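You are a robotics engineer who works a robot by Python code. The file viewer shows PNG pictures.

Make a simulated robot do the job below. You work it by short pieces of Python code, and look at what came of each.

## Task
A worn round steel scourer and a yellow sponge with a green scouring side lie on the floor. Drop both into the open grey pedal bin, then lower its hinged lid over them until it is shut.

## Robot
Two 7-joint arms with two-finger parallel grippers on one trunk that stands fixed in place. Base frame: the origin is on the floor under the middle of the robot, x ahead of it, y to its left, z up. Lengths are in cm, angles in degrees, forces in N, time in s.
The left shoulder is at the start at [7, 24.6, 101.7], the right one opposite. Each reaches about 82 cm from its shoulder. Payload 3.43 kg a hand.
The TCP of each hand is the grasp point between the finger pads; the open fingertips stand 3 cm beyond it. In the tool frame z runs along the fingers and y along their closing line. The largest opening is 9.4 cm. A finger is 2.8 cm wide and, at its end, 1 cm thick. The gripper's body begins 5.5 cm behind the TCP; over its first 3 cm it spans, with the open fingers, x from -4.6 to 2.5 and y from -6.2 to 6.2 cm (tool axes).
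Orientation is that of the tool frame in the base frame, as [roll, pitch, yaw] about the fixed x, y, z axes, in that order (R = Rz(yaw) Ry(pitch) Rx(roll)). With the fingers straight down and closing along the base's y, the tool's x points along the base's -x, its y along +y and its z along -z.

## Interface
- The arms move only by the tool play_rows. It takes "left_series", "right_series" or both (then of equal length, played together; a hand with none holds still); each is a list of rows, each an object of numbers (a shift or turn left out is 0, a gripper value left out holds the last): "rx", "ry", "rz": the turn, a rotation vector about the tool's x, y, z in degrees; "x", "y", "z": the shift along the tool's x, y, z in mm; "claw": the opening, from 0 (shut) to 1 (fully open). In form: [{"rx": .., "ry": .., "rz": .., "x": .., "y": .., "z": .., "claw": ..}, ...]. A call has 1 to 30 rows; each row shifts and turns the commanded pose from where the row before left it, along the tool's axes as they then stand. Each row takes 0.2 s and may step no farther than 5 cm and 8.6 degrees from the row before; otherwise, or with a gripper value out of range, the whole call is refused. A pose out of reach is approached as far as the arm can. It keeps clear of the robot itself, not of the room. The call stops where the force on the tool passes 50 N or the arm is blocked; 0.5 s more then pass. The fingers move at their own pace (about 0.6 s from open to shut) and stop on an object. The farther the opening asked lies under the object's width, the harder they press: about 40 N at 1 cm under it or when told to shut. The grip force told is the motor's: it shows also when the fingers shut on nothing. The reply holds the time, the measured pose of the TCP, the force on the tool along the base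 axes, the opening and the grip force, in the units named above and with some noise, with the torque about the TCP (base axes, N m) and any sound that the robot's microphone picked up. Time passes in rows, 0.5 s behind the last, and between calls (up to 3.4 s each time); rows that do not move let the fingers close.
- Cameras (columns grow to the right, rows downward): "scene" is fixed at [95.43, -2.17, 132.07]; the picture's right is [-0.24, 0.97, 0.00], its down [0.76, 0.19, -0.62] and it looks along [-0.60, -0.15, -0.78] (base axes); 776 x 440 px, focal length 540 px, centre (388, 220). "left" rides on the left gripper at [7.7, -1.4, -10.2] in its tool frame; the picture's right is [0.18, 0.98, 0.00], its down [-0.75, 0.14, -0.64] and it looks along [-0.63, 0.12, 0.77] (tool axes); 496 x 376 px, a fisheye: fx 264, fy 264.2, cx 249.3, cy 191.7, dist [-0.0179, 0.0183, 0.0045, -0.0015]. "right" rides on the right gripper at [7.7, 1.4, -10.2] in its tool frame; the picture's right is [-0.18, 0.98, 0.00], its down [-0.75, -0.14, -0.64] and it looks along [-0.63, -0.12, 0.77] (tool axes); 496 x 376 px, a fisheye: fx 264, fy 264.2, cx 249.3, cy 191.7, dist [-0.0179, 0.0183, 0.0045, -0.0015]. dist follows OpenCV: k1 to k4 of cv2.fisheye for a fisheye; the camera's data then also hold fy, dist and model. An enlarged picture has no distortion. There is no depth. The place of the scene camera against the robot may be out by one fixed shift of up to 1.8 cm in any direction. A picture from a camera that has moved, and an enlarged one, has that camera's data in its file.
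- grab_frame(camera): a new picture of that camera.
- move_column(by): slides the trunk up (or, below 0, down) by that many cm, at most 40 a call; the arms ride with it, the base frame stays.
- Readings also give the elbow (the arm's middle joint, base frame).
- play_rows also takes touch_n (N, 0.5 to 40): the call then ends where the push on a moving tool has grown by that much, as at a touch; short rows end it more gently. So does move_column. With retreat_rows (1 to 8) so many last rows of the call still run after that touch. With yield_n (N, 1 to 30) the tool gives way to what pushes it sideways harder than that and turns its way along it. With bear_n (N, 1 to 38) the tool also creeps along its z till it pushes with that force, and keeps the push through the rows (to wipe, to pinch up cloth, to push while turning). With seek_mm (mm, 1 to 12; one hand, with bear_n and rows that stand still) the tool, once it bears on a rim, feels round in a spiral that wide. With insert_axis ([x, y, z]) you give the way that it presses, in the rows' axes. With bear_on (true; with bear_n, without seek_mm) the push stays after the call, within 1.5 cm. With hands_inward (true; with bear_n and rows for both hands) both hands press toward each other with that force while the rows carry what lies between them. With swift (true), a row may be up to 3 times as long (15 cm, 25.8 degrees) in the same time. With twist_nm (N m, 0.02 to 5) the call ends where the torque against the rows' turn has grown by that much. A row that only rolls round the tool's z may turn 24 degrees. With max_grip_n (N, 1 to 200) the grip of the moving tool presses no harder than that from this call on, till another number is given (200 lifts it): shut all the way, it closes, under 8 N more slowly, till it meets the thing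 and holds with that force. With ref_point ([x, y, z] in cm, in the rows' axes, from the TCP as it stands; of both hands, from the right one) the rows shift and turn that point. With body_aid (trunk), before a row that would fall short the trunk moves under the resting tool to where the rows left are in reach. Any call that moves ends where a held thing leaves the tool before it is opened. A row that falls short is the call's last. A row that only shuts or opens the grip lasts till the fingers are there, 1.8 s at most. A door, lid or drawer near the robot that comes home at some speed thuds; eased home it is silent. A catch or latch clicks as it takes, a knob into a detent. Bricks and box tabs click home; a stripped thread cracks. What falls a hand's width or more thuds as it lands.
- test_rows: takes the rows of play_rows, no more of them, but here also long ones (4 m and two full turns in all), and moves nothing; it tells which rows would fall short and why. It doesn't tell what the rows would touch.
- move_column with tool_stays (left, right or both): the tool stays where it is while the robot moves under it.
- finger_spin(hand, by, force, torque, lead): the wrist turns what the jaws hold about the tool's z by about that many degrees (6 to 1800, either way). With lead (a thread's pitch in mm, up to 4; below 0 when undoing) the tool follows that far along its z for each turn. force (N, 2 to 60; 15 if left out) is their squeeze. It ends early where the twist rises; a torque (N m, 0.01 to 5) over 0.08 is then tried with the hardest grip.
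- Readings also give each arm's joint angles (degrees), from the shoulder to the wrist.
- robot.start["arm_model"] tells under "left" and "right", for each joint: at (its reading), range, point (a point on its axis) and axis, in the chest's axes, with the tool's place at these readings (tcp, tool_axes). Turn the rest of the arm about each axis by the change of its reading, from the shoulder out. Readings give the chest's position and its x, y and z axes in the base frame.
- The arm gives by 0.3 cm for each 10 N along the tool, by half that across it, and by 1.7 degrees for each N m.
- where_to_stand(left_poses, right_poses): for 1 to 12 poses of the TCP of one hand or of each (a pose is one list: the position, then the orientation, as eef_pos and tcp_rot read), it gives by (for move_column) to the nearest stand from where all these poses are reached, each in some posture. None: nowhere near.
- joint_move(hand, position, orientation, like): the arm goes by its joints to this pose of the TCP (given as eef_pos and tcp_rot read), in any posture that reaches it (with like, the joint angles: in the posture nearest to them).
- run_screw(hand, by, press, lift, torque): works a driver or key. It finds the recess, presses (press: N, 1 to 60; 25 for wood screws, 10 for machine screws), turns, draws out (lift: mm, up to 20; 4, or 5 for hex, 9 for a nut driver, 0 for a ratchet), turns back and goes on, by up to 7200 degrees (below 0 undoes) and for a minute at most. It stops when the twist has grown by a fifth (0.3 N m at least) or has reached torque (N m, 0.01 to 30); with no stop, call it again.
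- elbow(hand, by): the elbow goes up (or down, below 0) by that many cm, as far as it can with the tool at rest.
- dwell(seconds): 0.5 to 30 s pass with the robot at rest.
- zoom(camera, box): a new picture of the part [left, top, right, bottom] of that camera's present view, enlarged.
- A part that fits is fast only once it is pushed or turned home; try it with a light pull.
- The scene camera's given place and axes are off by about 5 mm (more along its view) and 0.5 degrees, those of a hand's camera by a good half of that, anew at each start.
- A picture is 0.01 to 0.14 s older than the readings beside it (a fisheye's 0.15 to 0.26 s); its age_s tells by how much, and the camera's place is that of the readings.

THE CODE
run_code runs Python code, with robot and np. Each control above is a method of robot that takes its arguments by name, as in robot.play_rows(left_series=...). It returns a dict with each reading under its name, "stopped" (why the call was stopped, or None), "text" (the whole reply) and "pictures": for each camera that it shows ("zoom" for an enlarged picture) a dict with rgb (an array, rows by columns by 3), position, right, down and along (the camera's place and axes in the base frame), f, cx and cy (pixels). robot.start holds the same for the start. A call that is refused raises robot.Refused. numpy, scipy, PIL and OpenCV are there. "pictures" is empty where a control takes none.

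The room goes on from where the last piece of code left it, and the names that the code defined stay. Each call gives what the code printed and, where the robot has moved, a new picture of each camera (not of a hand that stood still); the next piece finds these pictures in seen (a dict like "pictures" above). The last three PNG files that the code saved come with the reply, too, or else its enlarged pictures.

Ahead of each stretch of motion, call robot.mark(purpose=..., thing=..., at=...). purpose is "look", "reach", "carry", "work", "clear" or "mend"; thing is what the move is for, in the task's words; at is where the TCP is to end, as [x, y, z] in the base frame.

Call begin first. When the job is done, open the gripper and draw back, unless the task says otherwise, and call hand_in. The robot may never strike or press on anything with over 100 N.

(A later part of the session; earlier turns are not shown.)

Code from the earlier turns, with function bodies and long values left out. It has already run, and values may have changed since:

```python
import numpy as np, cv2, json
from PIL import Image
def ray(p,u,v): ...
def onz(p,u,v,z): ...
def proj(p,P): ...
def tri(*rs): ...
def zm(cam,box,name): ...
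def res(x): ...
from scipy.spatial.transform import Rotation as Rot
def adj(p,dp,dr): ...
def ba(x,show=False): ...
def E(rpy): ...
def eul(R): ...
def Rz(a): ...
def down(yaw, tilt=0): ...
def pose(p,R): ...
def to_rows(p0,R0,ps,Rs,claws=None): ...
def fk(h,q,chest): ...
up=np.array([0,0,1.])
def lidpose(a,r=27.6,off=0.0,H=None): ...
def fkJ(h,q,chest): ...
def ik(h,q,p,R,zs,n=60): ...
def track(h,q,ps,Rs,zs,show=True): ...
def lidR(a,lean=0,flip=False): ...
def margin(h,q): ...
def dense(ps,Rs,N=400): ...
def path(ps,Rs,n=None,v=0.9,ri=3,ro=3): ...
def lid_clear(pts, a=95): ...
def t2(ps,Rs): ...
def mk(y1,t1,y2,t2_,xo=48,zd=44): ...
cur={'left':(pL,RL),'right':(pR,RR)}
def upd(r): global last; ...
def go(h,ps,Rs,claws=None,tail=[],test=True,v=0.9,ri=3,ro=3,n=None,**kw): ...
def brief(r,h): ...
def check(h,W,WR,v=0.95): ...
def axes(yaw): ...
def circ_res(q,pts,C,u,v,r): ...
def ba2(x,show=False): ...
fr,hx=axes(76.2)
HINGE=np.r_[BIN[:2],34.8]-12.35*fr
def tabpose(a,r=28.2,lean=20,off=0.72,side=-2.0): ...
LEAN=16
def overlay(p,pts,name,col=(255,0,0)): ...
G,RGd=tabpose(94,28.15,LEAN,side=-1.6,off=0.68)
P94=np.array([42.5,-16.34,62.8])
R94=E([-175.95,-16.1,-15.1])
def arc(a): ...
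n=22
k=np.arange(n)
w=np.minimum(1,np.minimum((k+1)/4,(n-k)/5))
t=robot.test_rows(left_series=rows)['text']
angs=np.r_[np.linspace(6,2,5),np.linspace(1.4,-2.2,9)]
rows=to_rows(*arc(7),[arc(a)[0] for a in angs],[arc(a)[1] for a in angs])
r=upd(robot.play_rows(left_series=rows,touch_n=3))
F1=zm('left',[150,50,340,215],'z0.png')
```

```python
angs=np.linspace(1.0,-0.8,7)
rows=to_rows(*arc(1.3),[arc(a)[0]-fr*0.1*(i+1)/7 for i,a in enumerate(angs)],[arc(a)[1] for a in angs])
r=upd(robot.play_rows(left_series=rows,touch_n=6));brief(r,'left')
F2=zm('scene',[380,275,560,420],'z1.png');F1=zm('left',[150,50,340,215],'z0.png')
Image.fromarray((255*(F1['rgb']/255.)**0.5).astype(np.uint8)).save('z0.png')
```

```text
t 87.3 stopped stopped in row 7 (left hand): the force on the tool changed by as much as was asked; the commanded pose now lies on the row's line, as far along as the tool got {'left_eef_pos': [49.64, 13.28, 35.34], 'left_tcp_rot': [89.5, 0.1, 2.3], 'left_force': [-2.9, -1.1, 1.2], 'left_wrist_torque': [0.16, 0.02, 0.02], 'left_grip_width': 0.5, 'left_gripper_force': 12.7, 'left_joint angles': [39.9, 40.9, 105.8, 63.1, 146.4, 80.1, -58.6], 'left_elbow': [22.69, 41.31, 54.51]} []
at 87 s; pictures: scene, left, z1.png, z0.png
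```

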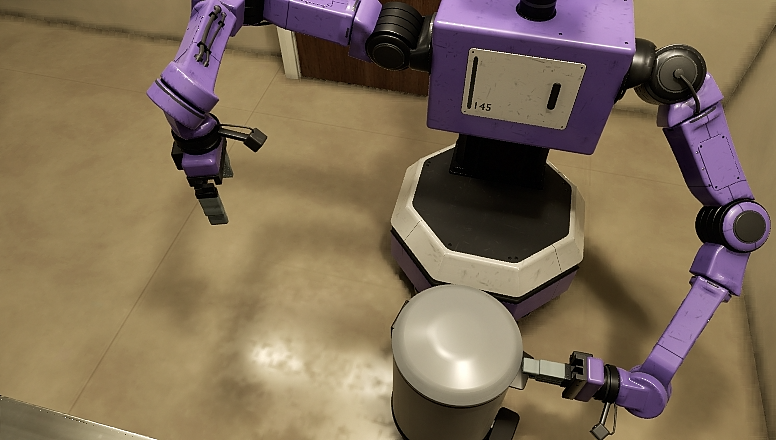

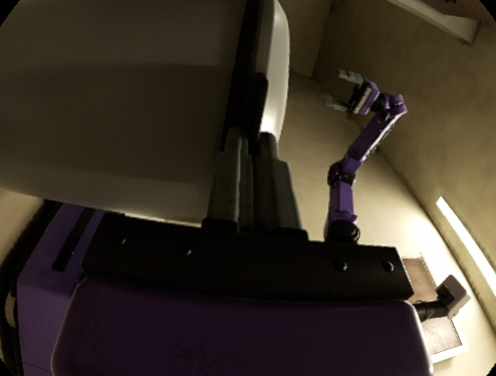

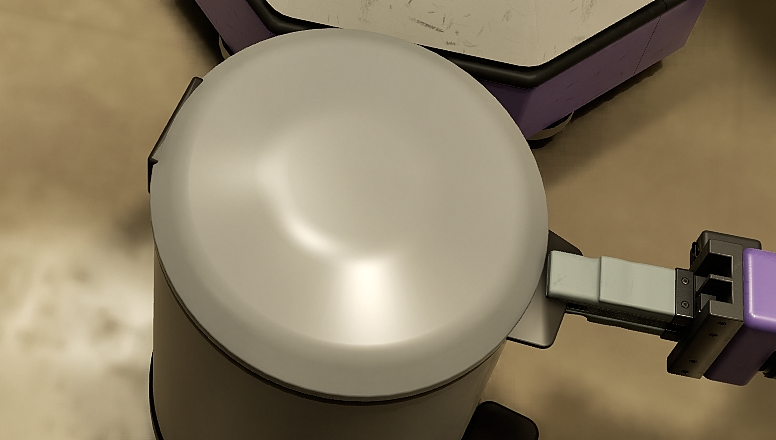

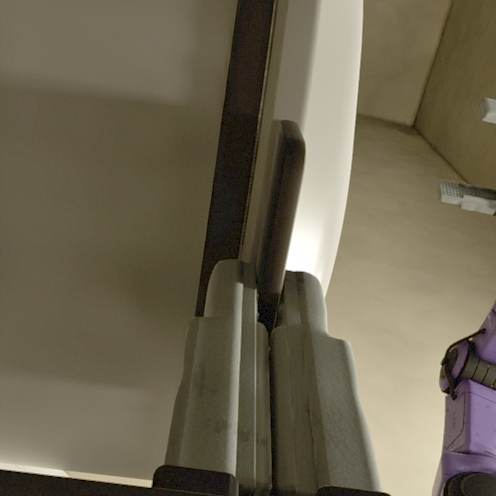

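```python
p0,R0=cur['left'];zb=-R0.apply([0,0,1]);END=p0+zb*13+up*4+np.array([-2.5,0,0])
P,R=path([p0,p0+zb*5,END],[R0,R0,R0],v=0.6,ri=3,ro=2)
cl=np.minimum(1,np.linspace(0.3,1.15,len(P)))
rows=[{'claw':0.3}]+to_rows(p0,R0,P,R,cl)
t=robot.test_rows(left_series=rows)['text'];print(t)
if t=='every row is in reach':
    robot.mark(purpose='clear',thing='hinged lid of the pedal bin',at=[float(a) for a in END])
    r=upd(robot.play_rows(left_series=rows));brief(r,'left')
    F2=zm('scene',[360,270,560,440],'z1.png');F1=zm('left',[130,0,330,170],'z0.png')
    Image.fromarray((255*(F1['rgb']/255.)**0.6).astype(np.uint8)).save('z0.png')
```

```text
every row is in reach
t 89.8 stopped None {'left_eef_pos': [46.41, 26.29, 39.01], 'left_tcp_rot': [89.3, 0.0, 2.7], 'left_force': [0.5, -0.1, 0.5], 'left_wrist_torque': [-0.01, 0.0, -0.02], 'left_grip_width': 9.38, 'left_gripper_force': 0.0, 'left_joint angles': [38.9, 58.3, 106.3, 68.6, 145.1, 94.6, -64.6], 'left_elbow': [18.79, 47.72, 58.77]} []
at 90 s; pictures: scene, left, z1.png, z0.png
```

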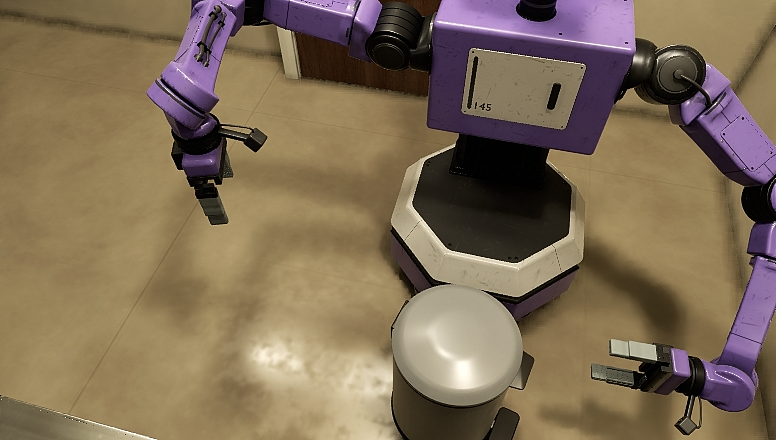

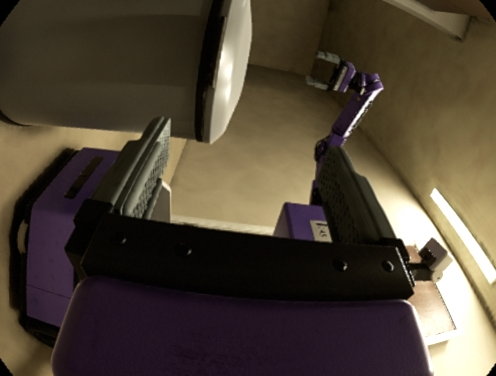

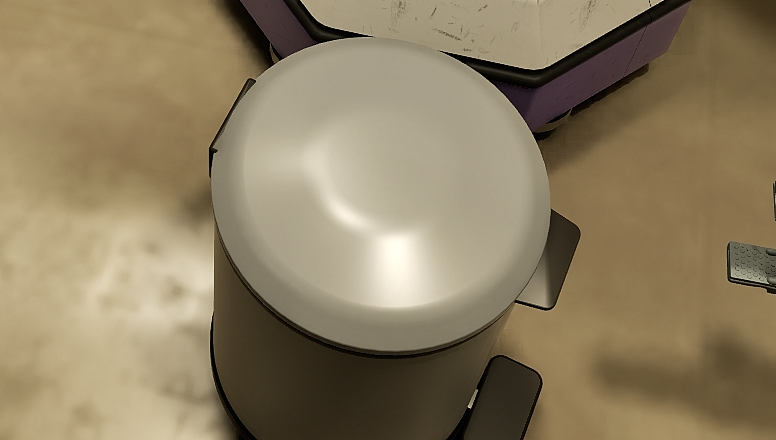

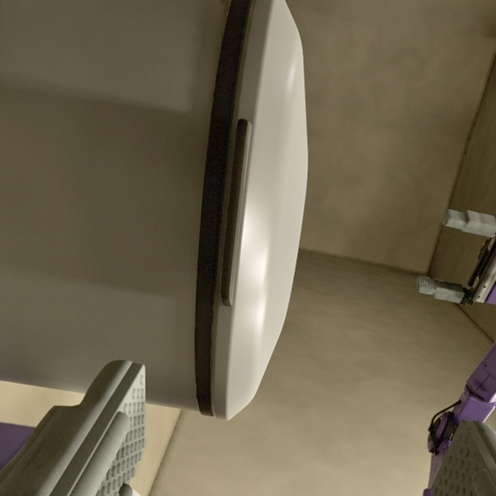

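Request:
hand_in()

```text
Handed in.
```

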